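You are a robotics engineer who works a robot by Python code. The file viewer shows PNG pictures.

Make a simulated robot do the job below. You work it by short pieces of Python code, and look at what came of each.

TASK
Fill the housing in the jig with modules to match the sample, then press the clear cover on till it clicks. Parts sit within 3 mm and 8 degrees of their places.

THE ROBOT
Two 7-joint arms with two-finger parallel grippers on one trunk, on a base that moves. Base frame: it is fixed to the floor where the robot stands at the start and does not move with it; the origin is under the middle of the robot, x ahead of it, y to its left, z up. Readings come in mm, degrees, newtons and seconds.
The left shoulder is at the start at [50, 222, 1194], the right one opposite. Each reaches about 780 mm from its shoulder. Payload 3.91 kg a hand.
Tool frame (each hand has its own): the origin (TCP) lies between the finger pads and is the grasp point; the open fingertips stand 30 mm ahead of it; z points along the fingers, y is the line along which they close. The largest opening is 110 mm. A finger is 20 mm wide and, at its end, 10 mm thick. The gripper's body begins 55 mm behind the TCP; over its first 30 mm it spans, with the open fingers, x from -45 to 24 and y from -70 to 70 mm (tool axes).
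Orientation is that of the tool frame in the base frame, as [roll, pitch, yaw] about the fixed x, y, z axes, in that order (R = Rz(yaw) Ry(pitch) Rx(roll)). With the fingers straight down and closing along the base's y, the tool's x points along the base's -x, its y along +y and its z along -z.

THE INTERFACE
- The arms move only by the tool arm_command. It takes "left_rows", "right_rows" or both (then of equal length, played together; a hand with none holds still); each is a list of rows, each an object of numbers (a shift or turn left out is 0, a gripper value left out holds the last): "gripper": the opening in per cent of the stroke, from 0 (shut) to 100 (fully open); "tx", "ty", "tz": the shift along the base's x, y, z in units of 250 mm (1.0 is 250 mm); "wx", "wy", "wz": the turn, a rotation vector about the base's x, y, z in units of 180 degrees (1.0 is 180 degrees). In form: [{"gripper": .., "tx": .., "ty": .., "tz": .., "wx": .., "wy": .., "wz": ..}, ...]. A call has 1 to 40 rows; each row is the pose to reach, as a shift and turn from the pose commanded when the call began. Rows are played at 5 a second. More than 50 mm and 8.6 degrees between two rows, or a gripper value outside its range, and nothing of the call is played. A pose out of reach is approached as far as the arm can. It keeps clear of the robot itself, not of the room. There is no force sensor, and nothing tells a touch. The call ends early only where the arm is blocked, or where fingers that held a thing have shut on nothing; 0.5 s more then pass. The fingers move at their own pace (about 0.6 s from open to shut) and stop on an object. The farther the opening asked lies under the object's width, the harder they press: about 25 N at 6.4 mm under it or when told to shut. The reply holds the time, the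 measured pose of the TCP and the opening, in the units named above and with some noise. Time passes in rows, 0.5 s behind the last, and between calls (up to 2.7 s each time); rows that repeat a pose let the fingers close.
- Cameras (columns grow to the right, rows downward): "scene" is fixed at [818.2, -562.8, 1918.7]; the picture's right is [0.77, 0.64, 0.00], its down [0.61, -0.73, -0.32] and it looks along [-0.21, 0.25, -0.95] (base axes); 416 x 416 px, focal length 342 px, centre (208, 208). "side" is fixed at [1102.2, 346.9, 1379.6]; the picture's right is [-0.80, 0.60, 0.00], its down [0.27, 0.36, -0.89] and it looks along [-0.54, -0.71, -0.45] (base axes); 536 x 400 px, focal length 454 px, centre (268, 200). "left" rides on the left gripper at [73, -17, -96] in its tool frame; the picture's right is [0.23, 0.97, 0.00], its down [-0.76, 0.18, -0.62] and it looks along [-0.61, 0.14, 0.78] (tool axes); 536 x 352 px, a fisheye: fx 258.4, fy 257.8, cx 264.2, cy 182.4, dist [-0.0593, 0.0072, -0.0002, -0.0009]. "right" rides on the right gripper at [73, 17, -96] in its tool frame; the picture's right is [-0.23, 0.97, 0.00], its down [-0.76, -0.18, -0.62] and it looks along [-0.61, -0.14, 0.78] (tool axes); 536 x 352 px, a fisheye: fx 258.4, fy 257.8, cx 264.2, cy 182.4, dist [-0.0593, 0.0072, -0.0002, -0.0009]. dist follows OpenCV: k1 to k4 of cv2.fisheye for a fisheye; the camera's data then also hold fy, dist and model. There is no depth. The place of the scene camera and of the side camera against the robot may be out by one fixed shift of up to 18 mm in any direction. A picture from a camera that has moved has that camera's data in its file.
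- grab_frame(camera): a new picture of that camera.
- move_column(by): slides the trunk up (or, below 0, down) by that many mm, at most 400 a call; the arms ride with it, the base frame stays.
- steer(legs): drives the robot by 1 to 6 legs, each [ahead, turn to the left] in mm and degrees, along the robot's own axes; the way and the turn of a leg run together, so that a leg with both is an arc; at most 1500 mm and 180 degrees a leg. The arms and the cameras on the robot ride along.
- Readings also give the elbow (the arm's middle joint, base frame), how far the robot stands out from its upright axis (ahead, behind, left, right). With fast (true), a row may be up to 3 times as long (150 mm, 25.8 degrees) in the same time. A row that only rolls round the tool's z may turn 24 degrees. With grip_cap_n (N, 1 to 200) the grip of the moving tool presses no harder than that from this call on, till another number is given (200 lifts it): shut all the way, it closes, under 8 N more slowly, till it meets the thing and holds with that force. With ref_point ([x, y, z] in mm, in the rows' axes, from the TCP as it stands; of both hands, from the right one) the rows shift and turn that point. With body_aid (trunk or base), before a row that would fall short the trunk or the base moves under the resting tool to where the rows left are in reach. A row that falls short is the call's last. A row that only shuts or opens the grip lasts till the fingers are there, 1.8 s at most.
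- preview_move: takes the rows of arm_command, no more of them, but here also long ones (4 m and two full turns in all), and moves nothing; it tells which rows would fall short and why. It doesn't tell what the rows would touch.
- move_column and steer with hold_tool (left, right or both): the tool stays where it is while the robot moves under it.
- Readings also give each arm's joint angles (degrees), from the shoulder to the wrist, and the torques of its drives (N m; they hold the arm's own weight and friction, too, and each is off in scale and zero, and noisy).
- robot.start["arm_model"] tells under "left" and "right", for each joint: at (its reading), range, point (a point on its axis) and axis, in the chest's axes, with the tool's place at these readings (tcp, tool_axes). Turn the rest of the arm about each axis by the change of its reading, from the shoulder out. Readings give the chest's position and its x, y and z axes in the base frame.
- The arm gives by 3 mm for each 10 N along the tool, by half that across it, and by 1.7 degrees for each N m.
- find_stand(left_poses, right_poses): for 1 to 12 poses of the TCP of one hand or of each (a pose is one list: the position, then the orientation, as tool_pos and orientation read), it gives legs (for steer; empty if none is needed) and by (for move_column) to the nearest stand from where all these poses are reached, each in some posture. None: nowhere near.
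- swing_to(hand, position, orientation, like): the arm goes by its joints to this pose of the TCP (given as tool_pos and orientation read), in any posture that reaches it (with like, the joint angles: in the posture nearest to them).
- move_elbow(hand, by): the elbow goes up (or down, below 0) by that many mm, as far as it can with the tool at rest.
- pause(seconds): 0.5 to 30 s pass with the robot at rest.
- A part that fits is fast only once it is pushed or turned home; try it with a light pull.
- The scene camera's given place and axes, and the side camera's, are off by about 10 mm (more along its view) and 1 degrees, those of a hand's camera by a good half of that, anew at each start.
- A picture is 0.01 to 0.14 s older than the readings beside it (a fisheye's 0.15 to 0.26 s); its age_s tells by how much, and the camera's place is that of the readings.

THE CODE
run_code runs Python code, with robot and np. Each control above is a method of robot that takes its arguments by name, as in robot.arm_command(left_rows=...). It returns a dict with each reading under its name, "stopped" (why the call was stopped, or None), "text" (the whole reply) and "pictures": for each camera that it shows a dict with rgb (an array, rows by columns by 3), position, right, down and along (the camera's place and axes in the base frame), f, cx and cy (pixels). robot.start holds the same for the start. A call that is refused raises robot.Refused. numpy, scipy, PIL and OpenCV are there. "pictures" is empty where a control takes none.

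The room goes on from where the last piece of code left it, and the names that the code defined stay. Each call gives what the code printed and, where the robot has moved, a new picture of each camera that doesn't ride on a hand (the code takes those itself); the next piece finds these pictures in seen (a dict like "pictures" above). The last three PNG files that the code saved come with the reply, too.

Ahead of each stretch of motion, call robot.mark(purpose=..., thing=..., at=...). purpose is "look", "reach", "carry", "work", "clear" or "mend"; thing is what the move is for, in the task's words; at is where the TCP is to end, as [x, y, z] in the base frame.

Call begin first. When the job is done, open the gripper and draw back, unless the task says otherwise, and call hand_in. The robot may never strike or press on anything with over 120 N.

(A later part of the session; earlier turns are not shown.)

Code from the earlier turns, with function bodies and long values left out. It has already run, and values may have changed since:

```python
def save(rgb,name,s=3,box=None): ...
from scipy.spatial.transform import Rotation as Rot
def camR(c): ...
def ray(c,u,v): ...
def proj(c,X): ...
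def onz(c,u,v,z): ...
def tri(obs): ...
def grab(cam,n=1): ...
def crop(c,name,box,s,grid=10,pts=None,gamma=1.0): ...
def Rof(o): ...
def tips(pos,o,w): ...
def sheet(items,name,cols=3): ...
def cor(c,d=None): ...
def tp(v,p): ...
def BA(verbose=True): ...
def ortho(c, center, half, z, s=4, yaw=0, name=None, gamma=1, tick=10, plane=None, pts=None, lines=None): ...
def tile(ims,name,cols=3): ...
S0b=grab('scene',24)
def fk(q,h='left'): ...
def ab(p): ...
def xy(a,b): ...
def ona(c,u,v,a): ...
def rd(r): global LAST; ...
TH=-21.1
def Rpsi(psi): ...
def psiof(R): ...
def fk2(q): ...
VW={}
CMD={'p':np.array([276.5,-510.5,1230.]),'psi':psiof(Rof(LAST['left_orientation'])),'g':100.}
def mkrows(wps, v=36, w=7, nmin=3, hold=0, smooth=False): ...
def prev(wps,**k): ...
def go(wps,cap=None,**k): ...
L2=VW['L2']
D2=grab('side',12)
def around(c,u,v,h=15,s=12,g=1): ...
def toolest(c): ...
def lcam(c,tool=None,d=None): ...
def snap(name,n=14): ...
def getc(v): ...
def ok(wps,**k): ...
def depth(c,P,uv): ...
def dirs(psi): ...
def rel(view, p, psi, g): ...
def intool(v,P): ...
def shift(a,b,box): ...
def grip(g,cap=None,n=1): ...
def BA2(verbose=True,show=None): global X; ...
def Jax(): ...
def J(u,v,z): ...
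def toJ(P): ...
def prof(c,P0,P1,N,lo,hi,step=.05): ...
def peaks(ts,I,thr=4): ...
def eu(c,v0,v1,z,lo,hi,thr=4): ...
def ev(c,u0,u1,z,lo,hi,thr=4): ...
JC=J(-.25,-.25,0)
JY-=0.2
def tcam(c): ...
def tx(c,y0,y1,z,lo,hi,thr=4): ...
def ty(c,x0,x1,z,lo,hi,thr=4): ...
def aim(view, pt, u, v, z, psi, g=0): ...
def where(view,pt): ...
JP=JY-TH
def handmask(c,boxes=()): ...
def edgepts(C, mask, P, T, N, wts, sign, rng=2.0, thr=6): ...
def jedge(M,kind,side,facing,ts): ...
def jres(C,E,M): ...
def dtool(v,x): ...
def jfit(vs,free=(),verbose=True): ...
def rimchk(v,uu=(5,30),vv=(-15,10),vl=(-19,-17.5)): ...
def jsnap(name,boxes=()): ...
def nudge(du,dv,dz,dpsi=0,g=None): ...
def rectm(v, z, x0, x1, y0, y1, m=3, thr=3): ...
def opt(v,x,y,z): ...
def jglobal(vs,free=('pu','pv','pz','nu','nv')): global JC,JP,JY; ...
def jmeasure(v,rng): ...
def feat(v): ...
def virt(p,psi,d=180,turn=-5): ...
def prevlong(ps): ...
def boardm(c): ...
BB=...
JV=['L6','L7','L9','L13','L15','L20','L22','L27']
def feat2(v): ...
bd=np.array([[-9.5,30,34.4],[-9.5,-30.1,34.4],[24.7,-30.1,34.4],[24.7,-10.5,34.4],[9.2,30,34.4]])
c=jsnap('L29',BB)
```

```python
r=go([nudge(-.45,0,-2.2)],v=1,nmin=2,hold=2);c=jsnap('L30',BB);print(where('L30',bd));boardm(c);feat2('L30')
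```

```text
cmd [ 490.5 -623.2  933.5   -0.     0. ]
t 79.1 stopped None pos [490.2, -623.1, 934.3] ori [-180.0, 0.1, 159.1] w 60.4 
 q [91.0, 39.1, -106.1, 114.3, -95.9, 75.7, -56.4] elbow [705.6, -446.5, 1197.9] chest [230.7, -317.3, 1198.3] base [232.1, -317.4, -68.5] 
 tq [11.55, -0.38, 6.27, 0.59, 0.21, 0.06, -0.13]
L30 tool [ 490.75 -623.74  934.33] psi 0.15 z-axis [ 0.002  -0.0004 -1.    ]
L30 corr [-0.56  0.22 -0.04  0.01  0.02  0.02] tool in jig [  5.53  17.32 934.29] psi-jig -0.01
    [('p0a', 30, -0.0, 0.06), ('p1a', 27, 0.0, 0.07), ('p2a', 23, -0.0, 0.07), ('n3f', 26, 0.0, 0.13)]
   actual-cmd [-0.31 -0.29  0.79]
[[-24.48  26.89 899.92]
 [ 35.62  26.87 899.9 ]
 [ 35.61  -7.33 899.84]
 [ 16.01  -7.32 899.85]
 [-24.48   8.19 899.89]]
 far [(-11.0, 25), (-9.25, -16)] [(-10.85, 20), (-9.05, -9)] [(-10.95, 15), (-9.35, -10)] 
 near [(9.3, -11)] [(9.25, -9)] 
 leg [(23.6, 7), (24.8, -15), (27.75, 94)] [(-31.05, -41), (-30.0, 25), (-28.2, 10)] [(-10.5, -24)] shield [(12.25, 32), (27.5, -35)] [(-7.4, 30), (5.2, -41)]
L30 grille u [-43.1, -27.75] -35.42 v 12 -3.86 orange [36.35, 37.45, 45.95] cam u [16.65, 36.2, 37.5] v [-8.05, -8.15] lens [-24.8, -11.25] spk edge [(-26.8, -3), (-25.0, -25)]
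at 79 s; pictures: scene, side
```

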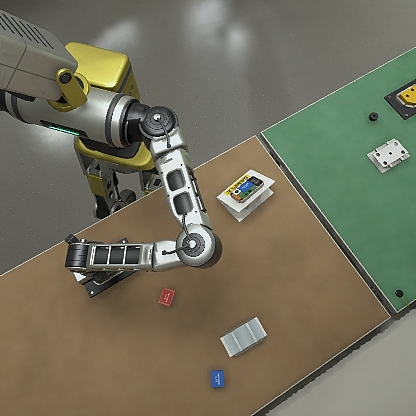

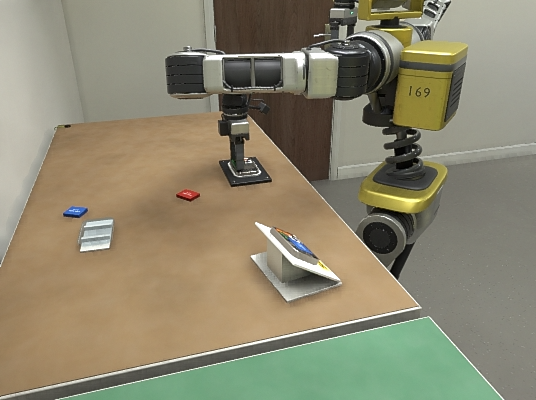

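```python
r=go([nudge(.5,.25,-1.3)],v=1,nmin=2,hold=2);c=jsnap('L31',BB);print(where('L31',bd));boardm(c);feat2('L31')
ortho(lcam(c),JC,(65,45),900,12,JY,'a.png',gamma=.7,tick=5)
```

```text
cmd [ 490.6 -623.8  932.2   -0.     0. ]
t 80.4 stopped None pos [490.7, -624.3, 931.6] ori [-180.0, 0.1, 159.1] w 60.4 
 q [90.7, 39.1, -106.2, 114.1, -96.1, 75.5, -56.6] elbow [707.8, -446.5, 1199.5] chest [230.7, -317.3, 1198.3] base [232.1, -317.4, -68.5] 
 tq [11.88, -0.19, 6.1, 0.64, 0.2, 0.03, -0.13]
L31 tool [ 491.21 -624.31  931.63] psi 0.13 z-axis [ 0.002   0.0002 -1.    ]
L31 corr [-0.03  0.4   0.44  0.01  0.01  0.05] tool in jig [  5.55  18.38 932.07] psi-jig 0.01
    [('p0a', 31, 0.0, 0.07), ('p1a', 28, 0.0, 0.07), ('p2a', 23, 0.01, 0.06), ('n3f', 26, -0.0, 0.12)]
   actual-cmd [ 0.62 -0.13 -0.13]
[[-24.49  27.93 897.71]
 [ 35.61  27.94 897.65]
 [ 35.62  -6.26 897.6 ]
 [ 16.02  -6.27 897.62]
 [-24.49   9.23 897.68]]
 far [(-11.2, 24), (-9.25, -15)] [(-11.25, 27), (-9.3, -15)] [(-11.3, 20), (-9.45, -15)] 
 near [(9.3, -11)] [(9.25, -10)] 
 leg [(24.85, -27), (27.65, 106)] [(-30.6, -35), (-28.2, 10)] [(-10.55, -24)] shield [(12.25, 31), (27.5, -34)] [(-7.35, 30), (5.15, -40)]
L31 grille u [-43.7, -28.3] -36.0 v 12 -3.57 orange [36.7, 45.3, 46.4] cam u [16.05, 35.55, 36.75] v [-7.7, -7.8] lens [-24.4, -20.25, -11.05] spk edge [(-25.55, -26)]
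at 80 s; pictures: scene, side, a.png
```

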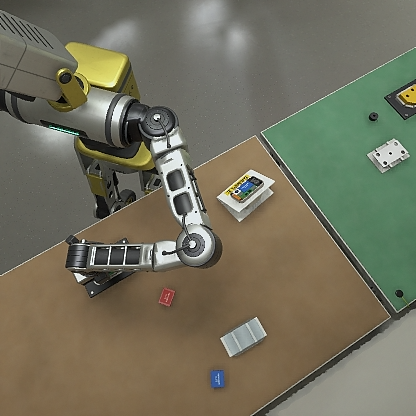

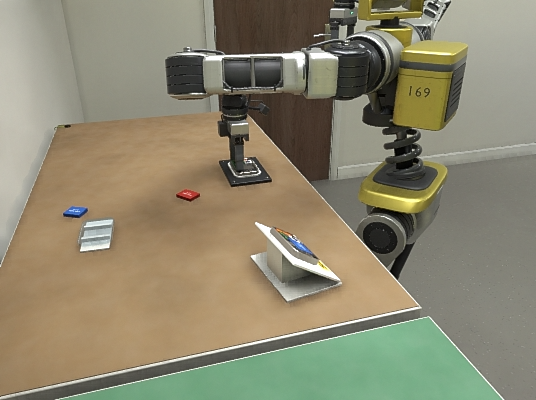

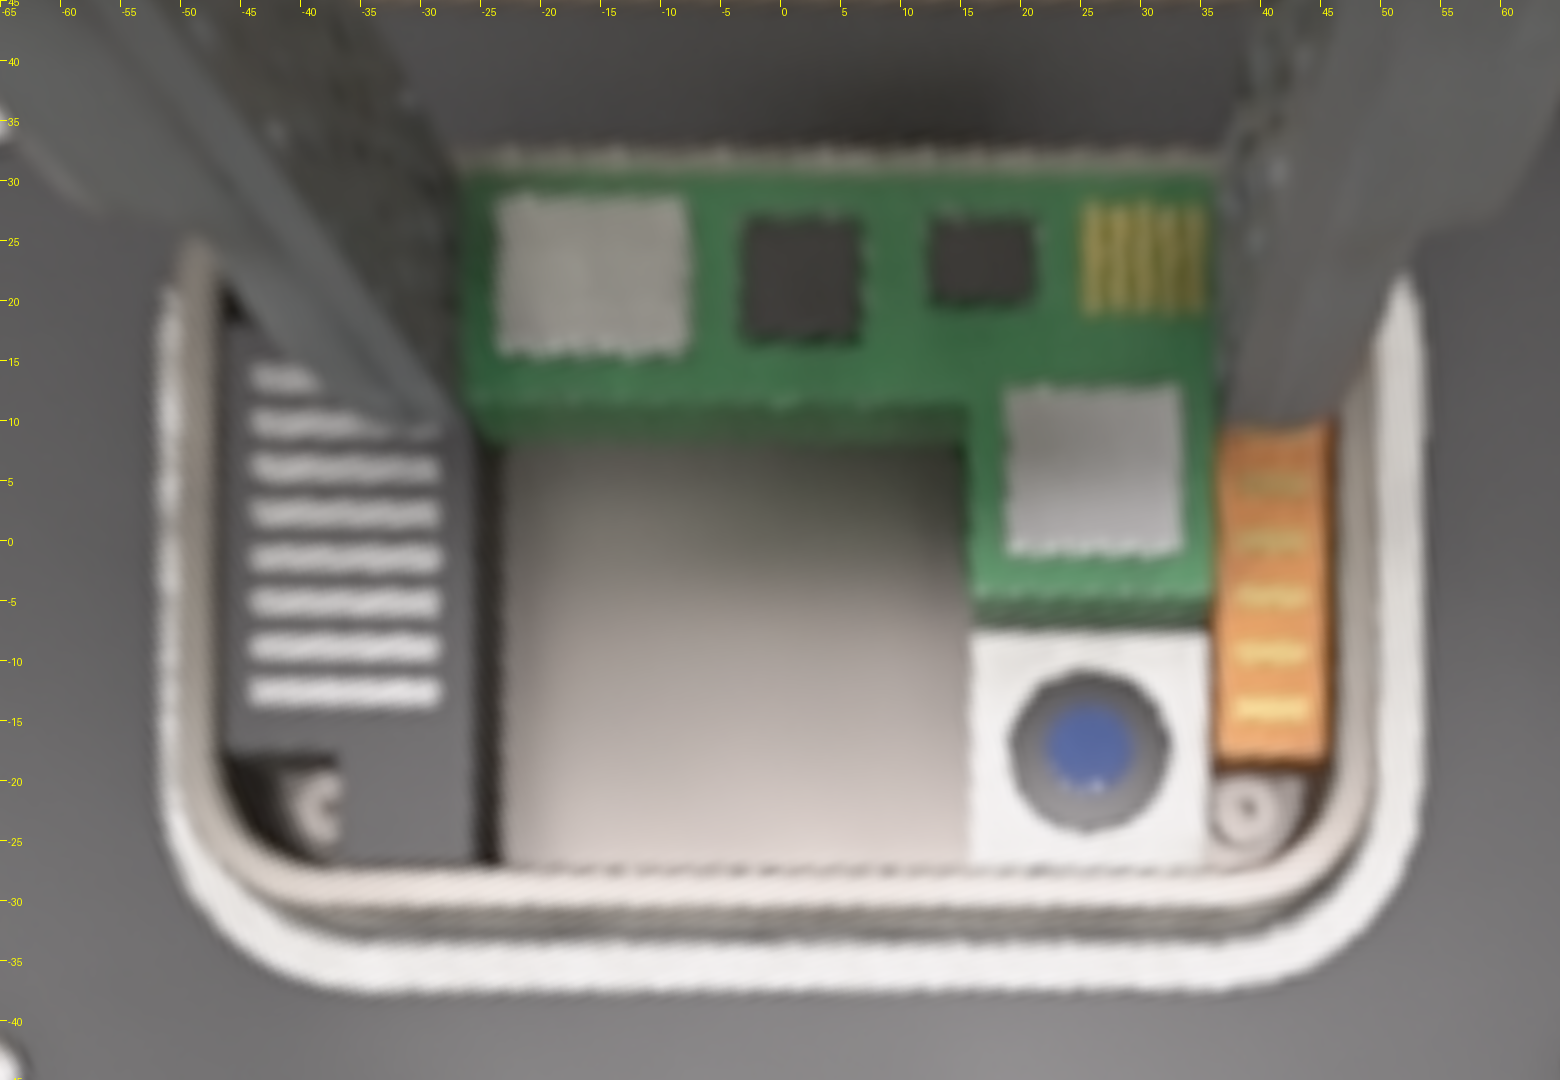

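```python
robot.mark(purpose='clear',thing='circuit board module',at=[491,-624,932])
r=grip(60,n=2);c=jsnap('L32',BB);feat2('L32');C=lcam(c)
print('board v',ev(C,-22,12,898.6,3,13),ev(C,8,11,898.6,24,33),ev(C,19,33,898.6,-10,-4.5),'u',eu(C,-5,6,898.6,12,18),eu(C,9.3,11.3,898.6,-28,-22),eu(C,-5,6,898.6,33.6,39))
ortho(C,JC,(65,45),899,12,JY,'a.png',gamma=.7,tick=5)
tile([ortho(cc,(917,-652),35,887.8,8,TH+65,tick=5) for cc in(cor(S0b),cor(D2),lcam(L2))],'b.png')
```

```text
t 81.4 stopped None pos [490.7, -624.4, 931.7] ori [-180.0, 0.1, 159.1] w 68.6 
 q [90.7, 39.1, -106.2, 114.1, -96.1, 75.5, -56.6] elbow [707.8, -446.5, 1199.5] chest [230.7, -317.3, 1198.3] base [232.1, -317.4, -68.5] 
 tq [11.43, -0.06, 6.08, 0.7, 0.19, 0.02, -0.11]
L32 tool [ 491.18 -624.35  931.69] psi 0.13 z-axis [ 0.002   0.0001 -1.    ]
L32 corr [-0.1   0.16  0.65 -0.01  0.    0.04] tool in jig [  5.85  18.39 932.35] psi-jig -0.01
    [('p0a', 28, -0.01, 0.07), ('p1a', 26, 0.0, 0.05), ('p2a', 27, -0.0, 0.07), ('n3f', 26, -0.0, 0.1)]
   actual-cmd [ 0.52 -0.41  0.15]
L32 grille u [-43.8, -28.4] -36.1 v 12 -3.51 orange [36.65, 45.35, 46.4] cam u [16.1, 35.6, 36.9] v [-7.7, -6.35, -7.75, -6.45] lens [-24.35, -20.2, -10.9] spk edge [(-25.65, -26)]
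board v [(6.35, -14), (9.25, 15), (12.75, 9)] [(27.65, -8), (29.45, 33), (32.65, -26)] [(-9.75, 18), (-7.3, -111), (-5.95, 27), (-4.85, -7)] u [(16.35, 15)] [(-26.45, -12), (-24.65, 17)] [(33.85, -16), (35.7, -25), (36.85, 55)]
at 81 s; pictures: scene, side, a.png, b.png
```

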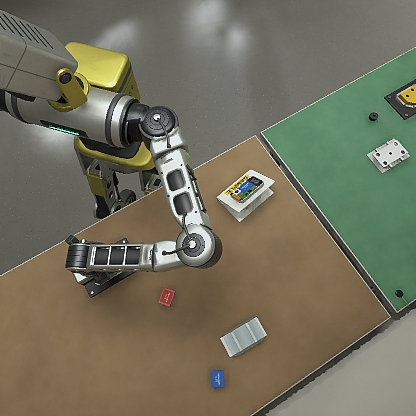

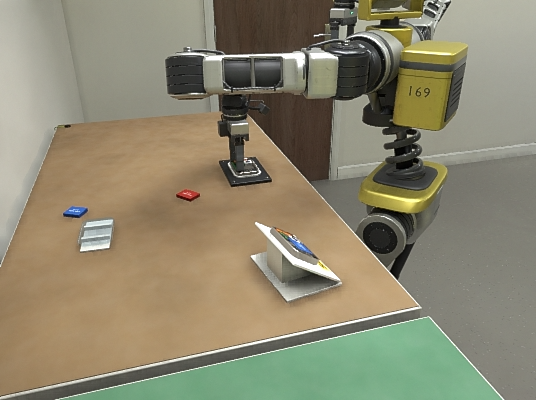

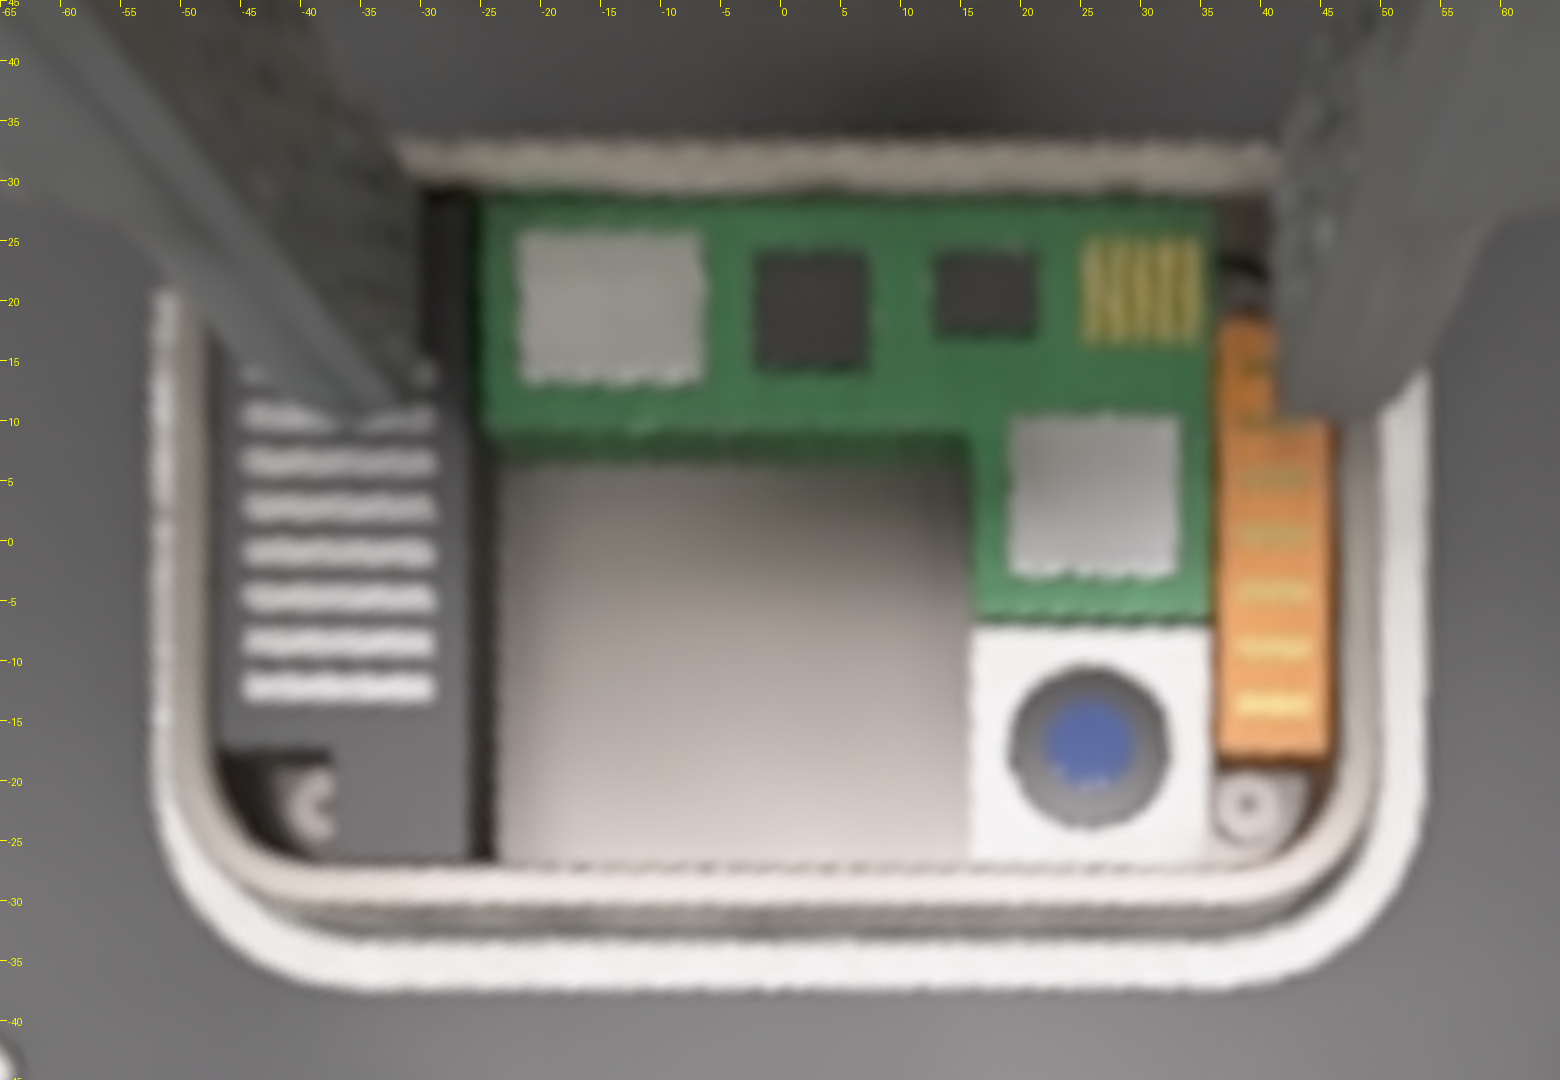

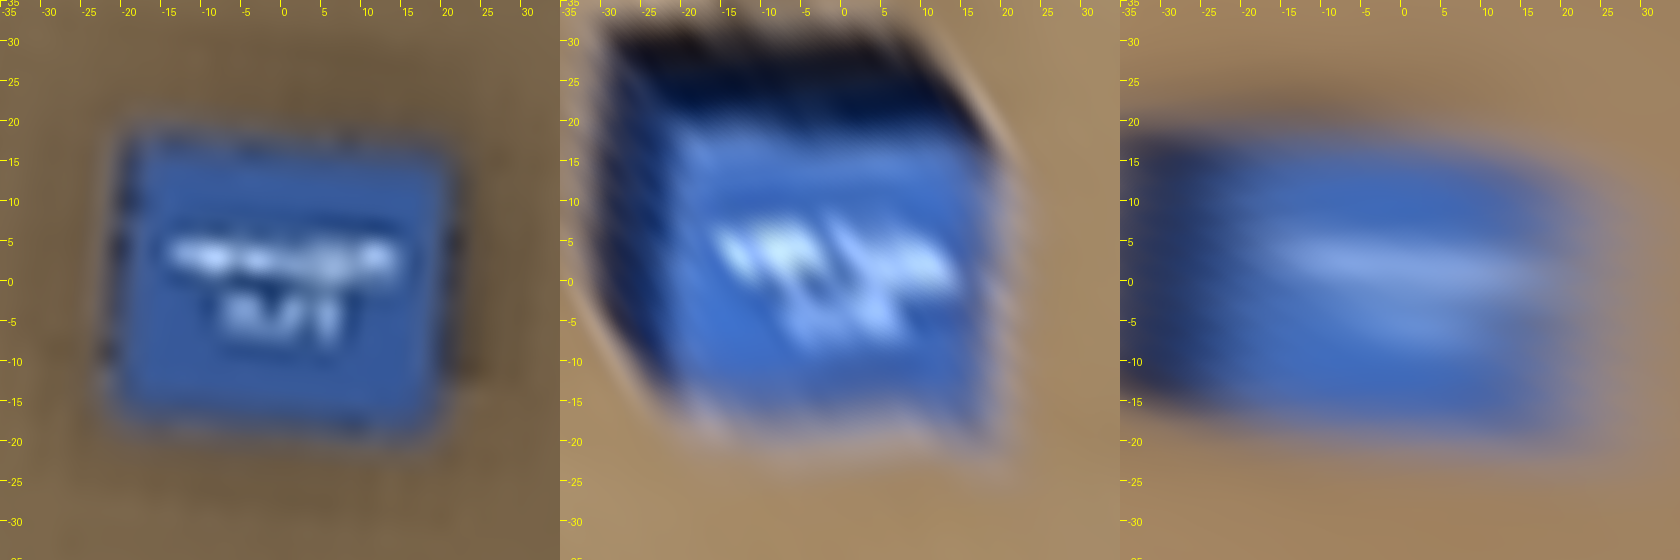

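```python
p0=CMD['p']
wp=[(p0[0]+5,p0[1],966,2,60),(800,-645,975,48,54)]
if ok(wp):
    robot.mark(purpose='reach',thing='blue battery module',at=[917,-652,915])
    r=go(wp)
    STAND=3
    r=rd(robot.steer(legs=[[0,-14]],hold_tool='left'))
    b=r['robot x, y, heading'];Rb=Rot.from_euler('z',b[2],degrees=True).as_matrix();b0=np.array([b[0],b[1],0]);print(ab(b0),ab(b0+Rb@[50,222,0]),ab(b0+Rb@[22,134,0]))
    c=snap('L33');CMD.update(p=c['tool'][0].copy(),psi=psiof(c['tool'][1]));save(np.clip(c['rgb'],0,255),'a.png',3)
    prevlong([((917,-652,945),62),((917,-652,912),62)])
```

```text
14 rows: every row is in reach
cmd [ 800. -645.  975.   48.   54.]
t 84.6 stopped None pos [800.0, -645.2, 974.7] ori [179.6, -0.2, -153.0] w 59.3 
 q [93.2, 56.1, -102.2, 69.9, -84.7, 81.8, -71.0] elbow [738.0, -370.0, 1205.6] chest [230.7, -317.3, 1198.0] base [232.1, -317.4, -68.5] 
 tq [12.44, -0.55, 6.12, -0.28, 0.22, 0.09, -0.09]
t 87.5 stopped None pos [799.8, -648.9, 975.7] ori [179.9, 0.0, -153.5] w 59.3 
 q [94.3, 81.6, -101.2, 83.9, -88.6, 83.2, -68.3] elbow [753.7, -365.3, 1198.0] chest [230.7, -317.1, 1198.0] base [231.2, -312.3, -83.0] 
 tq [8.07, -0.26, 6.56, 0.35, 0.12, -0.07, -0.13]
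[-185.81922679 -208.13012689] [  33.56353152 -147.67183256] [ -57.25196536 -164.42132586]
L33 tool [ 799.66 -648.79  975.47] psi 47.63 z-axis [-0.0003  0.0013 -1.    ]
every row is in reach
at 87 s; pictures: scene, side, a.png
```

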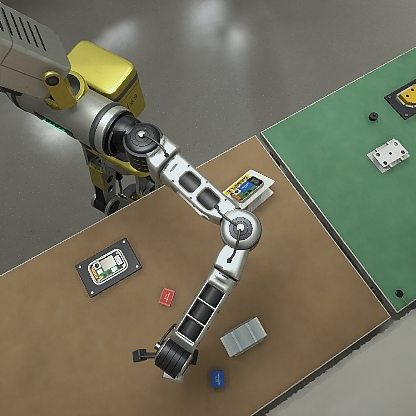

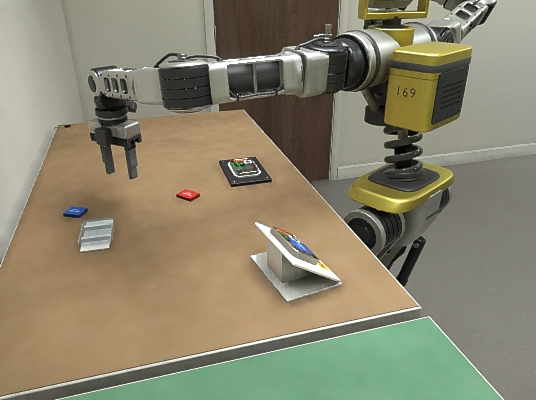

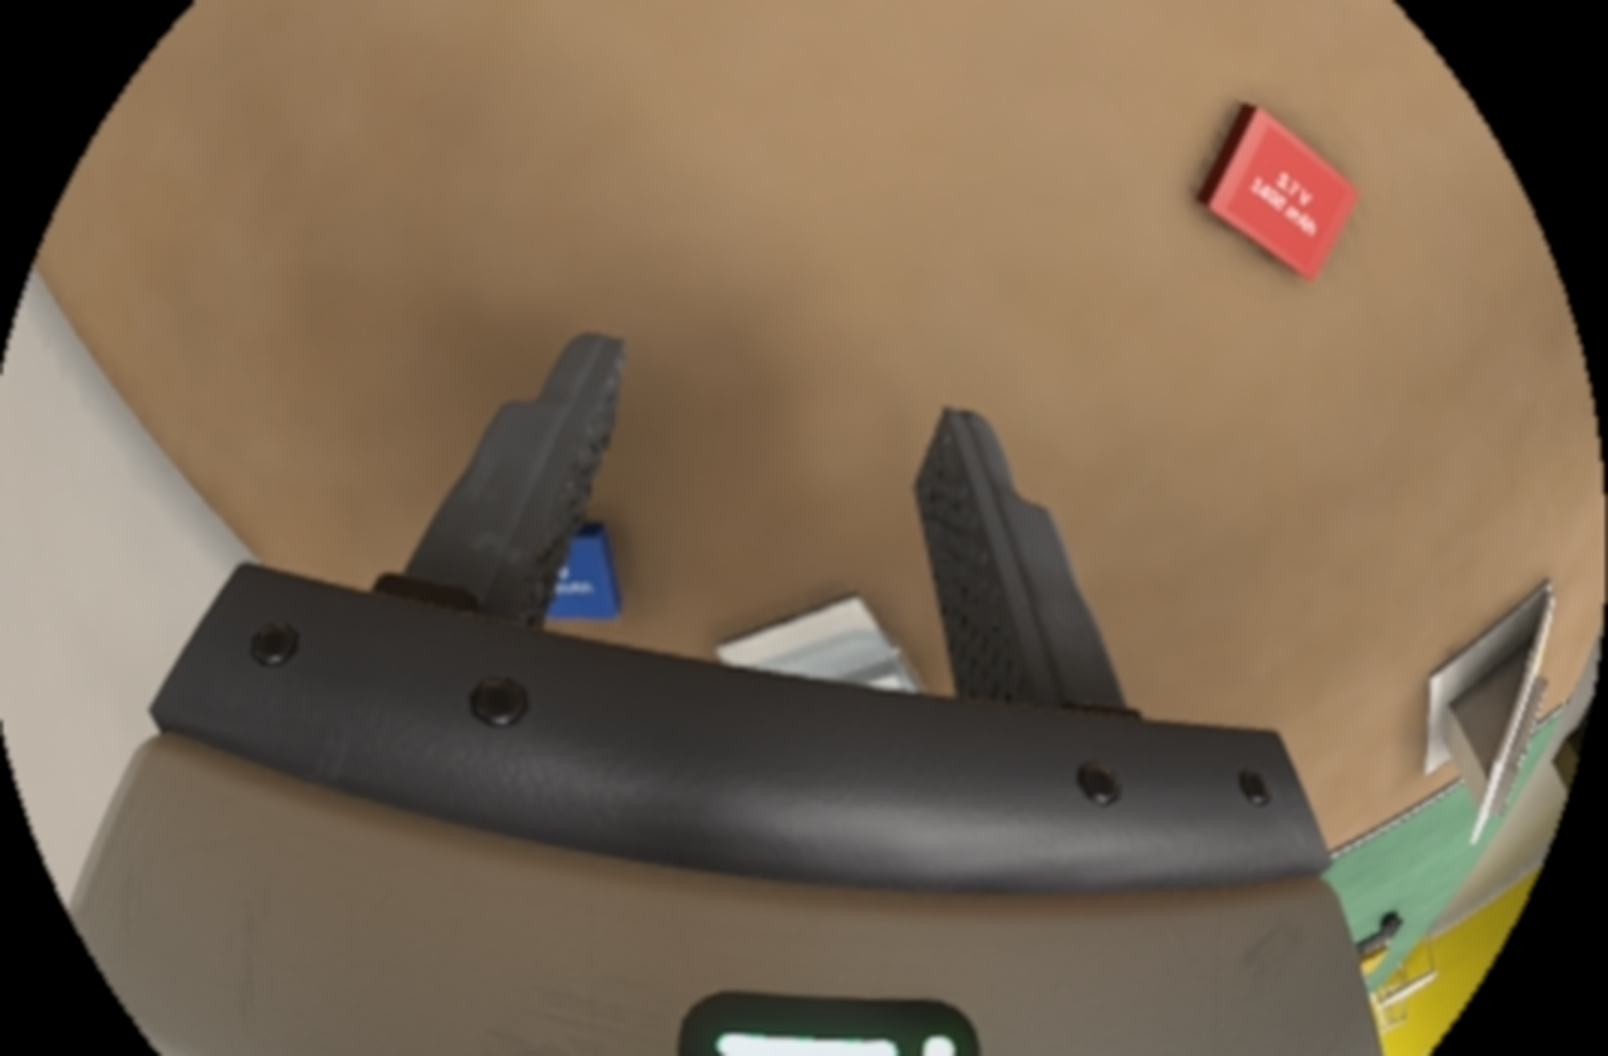

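```python
r=go([(916.5,-653,943,62,54)],v=25,hold=2);c=snap('L34');save(np.clip(c['rgb'],0,255),'a.png',3)
p,R=c['tool'];ortho(lcam(c),p,(35,30),887.8,12,TH+psiof(R),'b.png',tick=5,gamma=.8)
rectm('L34',887.8,-20,20,-17.5,17.5,m=4,thr=6)
```

```text
cmd [ 916.5 -653.   943.    62.    54. ]
t 89.3 stopped None pos [915.5, -652.5, 942.1] ori [-179.8, -0.1, -139.1] w 59.3 
 q [85.5, 69.6, -100.2, 44.1, -80.6, 78.7, -82.4] elbow [741.2, -427.1, 1184.9] chest [230.6, -317.2, 1198.0] base [231.2, -312.3, -83.0] 
 tq [10.09, 1.56, 4.34, -0.4, 0.08, -0.09, -0.05]
L34 tool [ 915.07 -652.81  942.77] psi 62.0 z-axis [ 0.0016 -0.003  -1.    ]
y -8.0 left [(-19.55, 21)] right [(20.85, -29)]
y 8.0 left [(-19.4, 18)] right [(21.0, -23)]
x -9.25 near [(-18.7, -22), (-16.2, 30)] far [(19.1, 16)]
x 9.25 near [(-18.8, -24), (-16.35, 31)] far [(19.05, -16)]
camera 13.24 -70.25 153.49
at 89 s; pictures: scene, side, a.png, b.png
```

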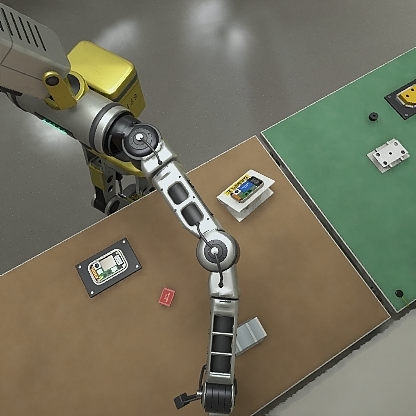

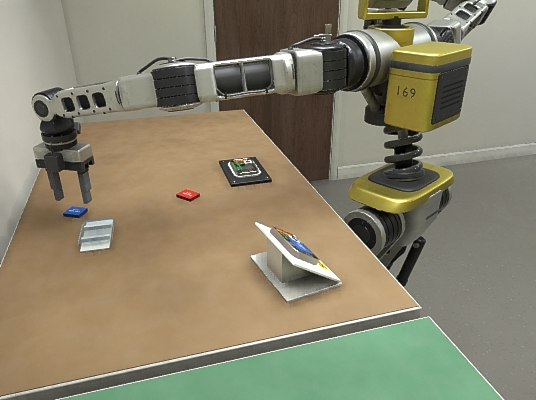

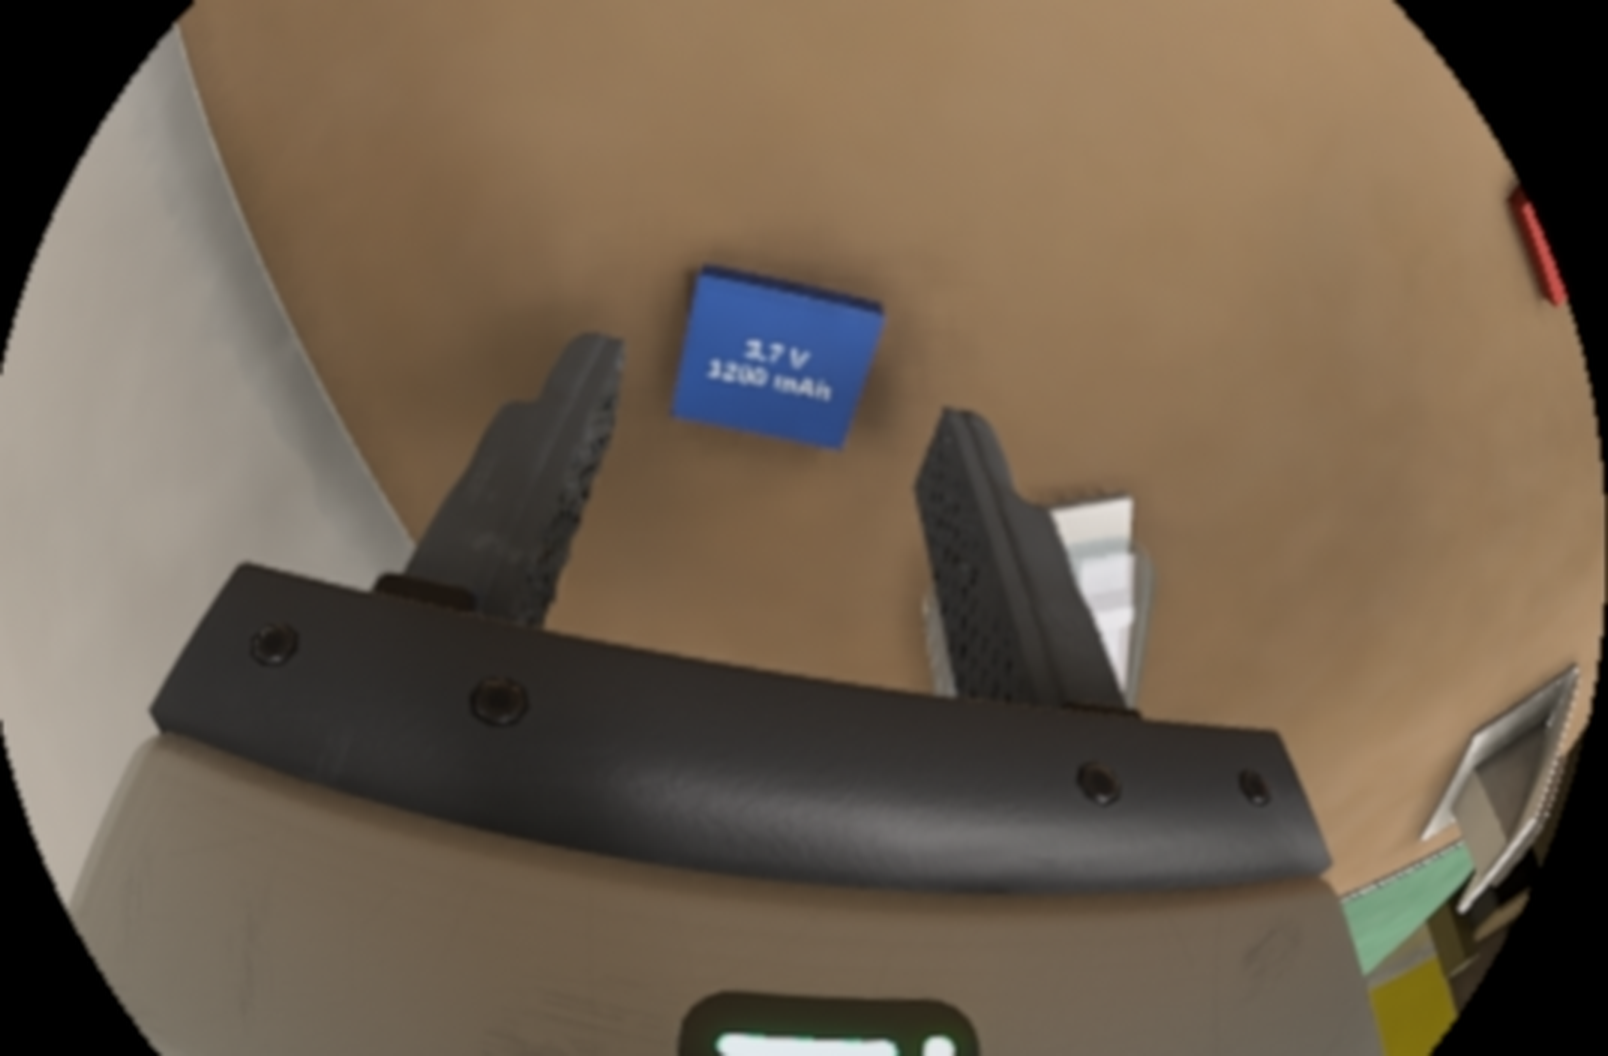

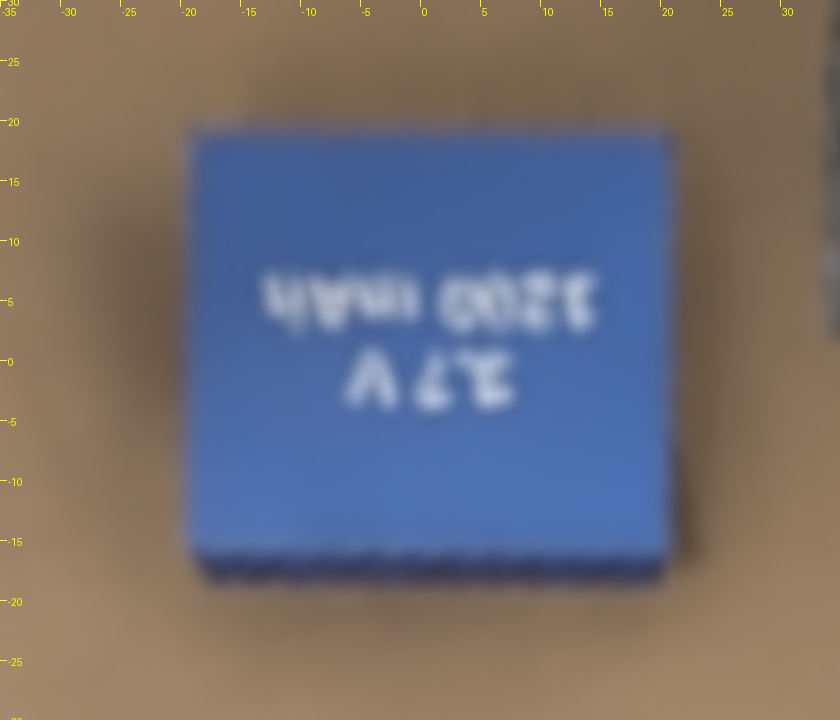

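```python
oc=opt('L34',.7,1.4,915.0);print(oc)
r=go([rel('L34',oc,61.6,44)],v=10,hold=2);c=snap('L35')
rectm('L35',887.8,-20,20,-17.5,17.5,m=3,thr=6)
```

```text
[ 916.59019652 -652.42705049  915.        ]
cmd [ 918.  -652.6  915.2   61.6   44. ]
t 90.8 stopped None pos [917.0, -652.1, 916.0] ori [179.8, 0.1, -139.5] w 48.8 
 q [80.7, 67.0, -99.9, 39.5, -77.8, 75.7, -85.2] elbow [738.1, -437.7, 1173.0] chest [230.7, -317.2, 1198.0] base [231.2, -312.3, -83.0] 
 tq [10.04, 1.58, 4.14, -1.21, 0.14, 0.14, -0.08]
L35 tool [ 916.94 -652.67  915.75] psi 61.64 z-axis [-0.0021  0.0028 -1.    ]
y -8.0 left [(-21.15, 33)] right [(19.35, -30)]
y 8.0 left [(-21.05, 16)] right [(19.4, -24)]
x -9.25 near [(-19.75, -24), (-16.65, 29)] far [(18.7, 15)]
x 9.25 near [(-19.7, -25), (-16.6, 29)] far [(18.75, 15)]
camera 13.92 -70.35 126.31
at 91 s; pictures: scene, side
```

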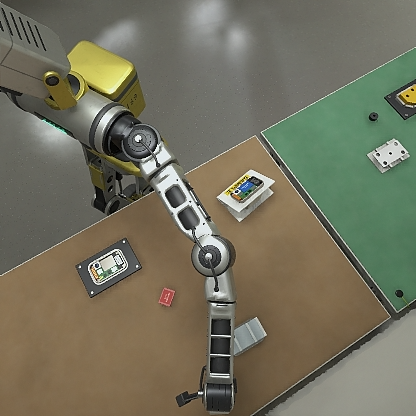

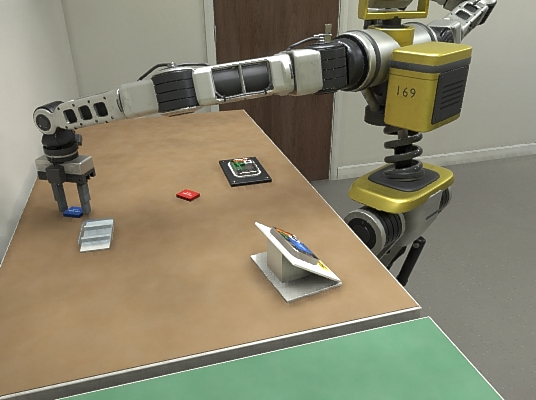

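```python
r=go([nudge(0,0,-.9)],v=1,nmin=1)
r=grip(0,14);c=snap('L36');ZT=27.3
def batm(c): print(' far',tx(c,-14,-2,ZT,-21,-15.5),tx(c,2,16,ZT,-21,-15.5),'near',tx(c,-17,-2,ZT,14,22),tx(c,2,17,ZT,14,22),'sides',ty(c,12.5,15.5,ZT,-23,-17),ty(c,12.5,15.5,ZT,17,23),'text shift',shift(VW['L36'],c,(232,125,288,160)).round(2))
batm(c)
p0=CMD['p'];t=J(-4.8,-9.4+1,0)
wp=[(p0[0]-8,p0[1],948,65,0),(t[0]+12,t[1]-2,958,177,0),(t[0],t[1],939,180+JP,0)]
if 39<r['left_width']<41.5 and ok(wp,w=8):
    robot.mark(purpose='carry',thing='blue battery module',at=[470,-605,933])
    r=go(wp,w=8,hold=3);TB=[((-19,20),(-21,21),(26,36))];c=jsnap('L37',TB);batm(c);feat('L37')
    ortho(lcam(c),JC,(65,45),899.5,12,JY,'a.png',gamma=.7,tick=5)
```

```text
cmd [ 918.  -652.6  914.3   61.6   44. ]
t 91.6 stopped None pos [917.5, -653.0, 914.2] ori [179.8, 0.1, -139.5] w 48.8 
 q [80.5, 66.8, -99.9, 39.3, -77.8, 75.6, -85.2] elbow [738.4, -437.6, 1172.0] chest [230.7, -317.3, 1198.0] base [231.2, -312.3, -83.0] 
 tq [9.56, 1.85, 4.14, -1.28, 0.23, -0.07, -0.16]
t 92.5 stopped None pos [917.5, -653.1, 914.2] ori [179.8, 0.1, -139.5] w 39.7 
 q [80.5, 66.8, -99.8, 39.3, -77.8, 75.7, -85.2] elbow [738.4, -437.6, 1172.0] chest [230.7, -317.2, 1198.0] base [231.2, -312.3, -83.0] 
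 tq [9.95, 2.11, 4.08, -1.2, 0.21, 0.06, -0.13]
L36 tool [ 917.18 -653.35  914.65] psi 61.66 z-axis [-0.0021  0.0039 -1.    ]
 far [(-18.9, -14)] [(-18.8, -15)] near [(16.55, -28), (19.7, 24)] [(16.6, -27), (19.75, 24)] sides [(-20.1, 30)] [(20.3, -28)] text shift [0. 0.]
20 rows: every row is in reach
cmd [ 469.9 -604.7  939.   180.2    0. ]
t 97.2 stopped None pos [468.5, -604.6, 937.6] ori [179.9, -0.1, -20.9] w 39.5 
 q [86.9, 58.9, -103.3, 131.7, -102.2, 79.2, 136.3] elbow [722.8, -477.4, 1183.9] chest [230.7, -317.3, 1198.5] base [231.2, -312.3, -83.0] 
 tq [8.75, 0.23, 5.49, 1.26, 0.19, 0.1, -0.16]
L37 tool [ 468.84 -605.36  937.53] psi -179.81 z-axis [ 0.0011 -0.0028 -1.    ]
L37 corr [ 0.52  0.25  0.15  0.01  0.02 -0.01] tool in jig [ -4.22  -8.71 937.68] psi-jig -180.0
    [('p0a', 29, -0.0, 0.06), ('p1a', 33, -0.01, 0.06), ('p3a', 17, -0.01, 0.06), ('n2f', 26, 0.0, 0.1)]
   actual-cmd [-0.5  -0.43 -1.32]
 far [(-18.9, 11)] [(-18.8, 7)] near [(16.5, -8), (20.05, -19)] [(16.45, -7), (20.1, -17), (21.8, 4)] sides [(-22.75, -9), (-20.25, 25)] [(20.45, 36)] text shift [-3.97 10.78]
L37 grille n 16 v 0.52 u -36.35 | stripes [-16.25, -10.3, -8.5, -5.7, -3.8, -0.95, 0.9, 3.75, 5.55, 8.35, 10.25, 13.15, 14.9]
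   near [] far [(27.45, -29), (28.8, 74), (31.6, -41)] left [(-49.7, 40), (-47.1, -106)] right [(44.65, -47), (46.45, 42), (49.25, 32), (51.2, -59)]
at 97 s; pictures: scene, side, a.png
```

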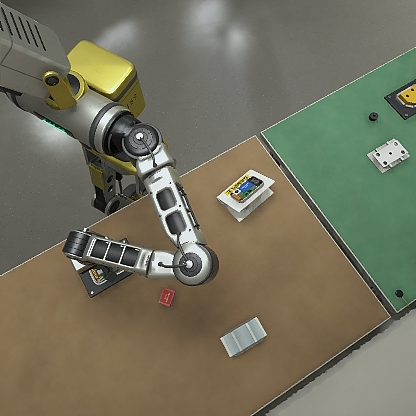

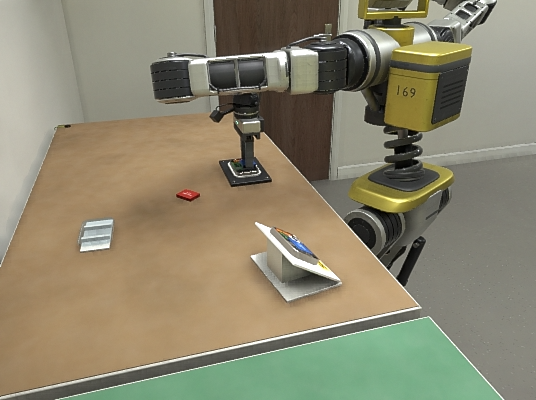

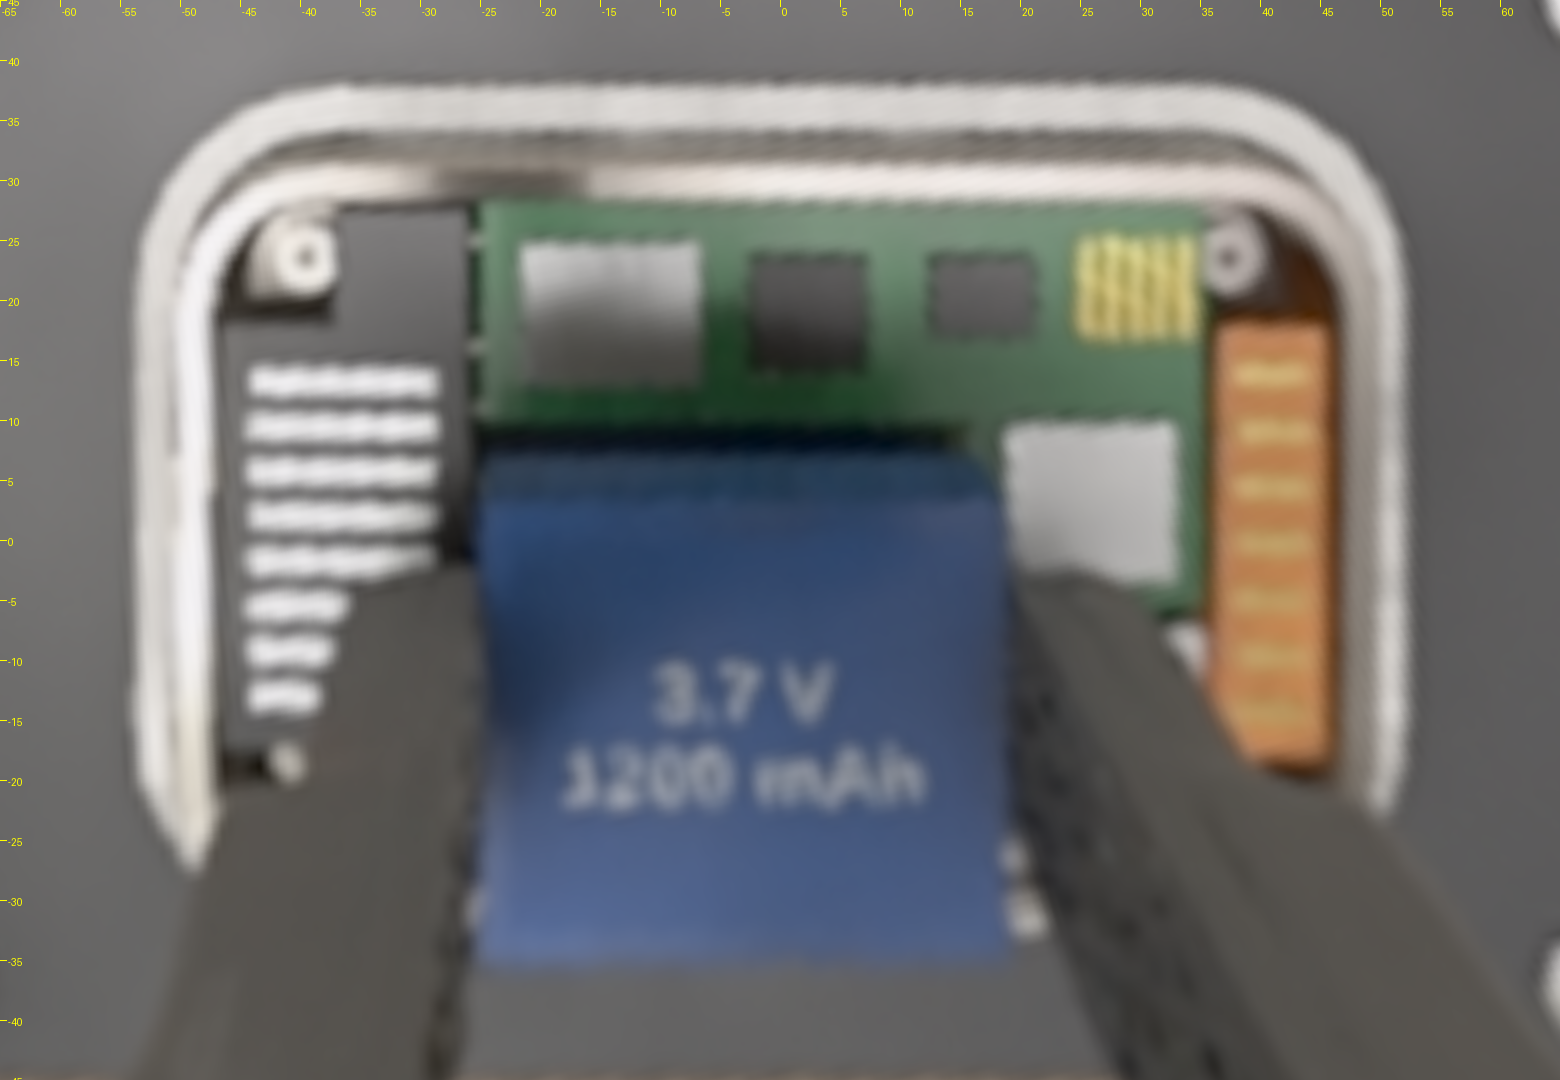

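```python
bt=np.array([[16.55,-20.1,35.2],[16.55,20.3,35.2],[-18.85,20.3,35.2],[-18.85,-20.1,35.2]])
def gap(v):
    C=lcam(VW[v]);print(where(v,bt).tolist());print(' grille',eu(C,1,14,900.5,-44.8,-27,15),np.mean([p[0] for p in ev(C,-43,-40,900.5,-15.5,16,15)]).round(2),'spk edge',eu(C,14,26,900,-28,-23.5),'board edge',ev(C,-20,10,898.6,6,12),'shield',eu(C,5,9,899.6,17,21,10))
gap('L37')
r=go([nudge(-.9,.75,-1.2)],v=1,nmin=2,hold=2);c=jsnap('L38',TB);gap('L38')
```

```text
[[-24.25, 7.89, 902.46], [16.15, 7.89, 902.55], [16.15, -27.5, 902.49], [-24.25, -27.51, 902.4]]
 grille [(-44.05, 57), (-28.6, -58)] 0.55 spk edge [(-26.25, -24), (-24.8, 30)] board edge [(6.7, -17), (9.4, 10)] shield [(18.8, 66)]
cmd [ 470.9 -604.1  937.8  180.2    0. ]
t 98.5 stopped None pos [470.4, -603.8, 937.4] ori [179.9, -0.1, -21.0] w 39.5 
 q [86.8, 59.0, -103.3, 132.0, -102.3, 79.3, 136.4] elbow [724.5, -477.0, 1184.1] chest [230.7, -317.3, 1198.5] base [231.2, -312.3, -83.0] 
 tq [8.95, 0.28, 5.33, 1.4, 0.15, 0.03, -0.12]
L38 tool [ 469.35 -604.05  937.16] psi -179.87 z-axis [ 0.0014 -0.0022 -1.    ]
L38 corr [-0.06  0.37  0.23  0.01  0.02  0.03] tool in jig [ -5.54  -9.29 937.39] psi-jig -180.02
    [('p0a', 30, -0.01, 0.06), ('p1a', 33, 0.01, 0.07), ('p3a', 16, -0.01, 0.06), ('n1a', 9, 0.01, 0.1), ('n2f', 26, -0.0, 0.09)]
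   actual-cmd [-1.59  0.44 -0.41]
[[-25.58, 7.32, 902.19], [14.82, 7.31, 902.25], [14.81, -28.09, 902.19], [-25.59, -28.08, 902.13]]
 grille [(-44.0, 58), (-30.45, -17), (-28.6, -54)] 0.57 spk edge [(-26.1, -34), (-24.75, 36)] board edge [(6.4, -15), (9.35, 9)] shield [(19.0, 61)]
at 99 s; pictures: scene, side
```

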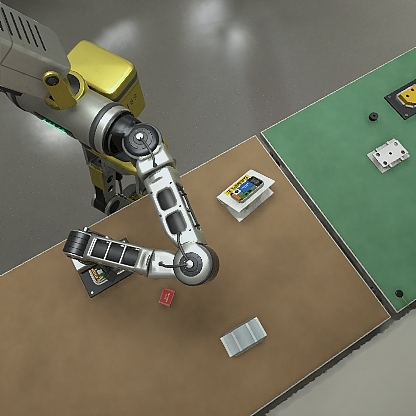

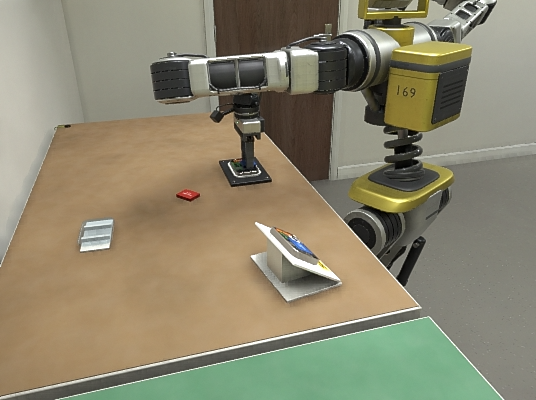

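```python
r=go([nudge(.4,1.2,-.6)],v=1,nmin=2,hold=2);c=jsnap('L39',TB);gap('L39')
```

```text
cmd [ 471.9 -604.9  937.2  180.2    0. ]
t 99.8 stopped None pos [470.4, -605.9, 937.5] ori [179.9, -0.1, -21.0] w 39.5 
 q [86.7, 59.1, -103.3, 131.7, -102.4, 79.2, 136.0] elbow [721.2, -473.7, 1183.5] chest [230.7, -317.3, 1198.5] base [231.2, -312.3, -83.0] 
 tq [8.65, 0.11, 5.49, 1.02, 0.16, 0.09, -0.08]
L39 tool [ 470.16 -605.86  936.81] psi -179.89 z-axis [ 0.0012 -0.0027 -1.    ]
L39 corr [ 0.82  1.66 -0.14  0.02  0.02  0.06] tool in jig [ -5.65  -7.52 936.67] psi-jig -180.02
    [('p0a', 29, 0.0, 0.06), ('p1a', 33, 0.0, 0.07), ('p3a', 16, 0.0, 0.07), ('n1a', 9, -0.0, 0.08), ('n2f', 26, -0.01, 0.1)]
   actual-cmd [-0.88  0.71 -0.53]
[[-25.68, 9.09, 901.46], [14.72, 9.08, 901.53], [14.71, -26.32, 901.48], [-25.69, -26.31, 901.4]]
 grille [(-43.9, 57), (-28.7, -50)] 0.57 spk edge [(-26.15, -30), (-24.8, 31)] board edge [(8.2, -14), (9.65, 6)] shield [(18.9, 56)]
at 100 s; pictures: scene, side
```

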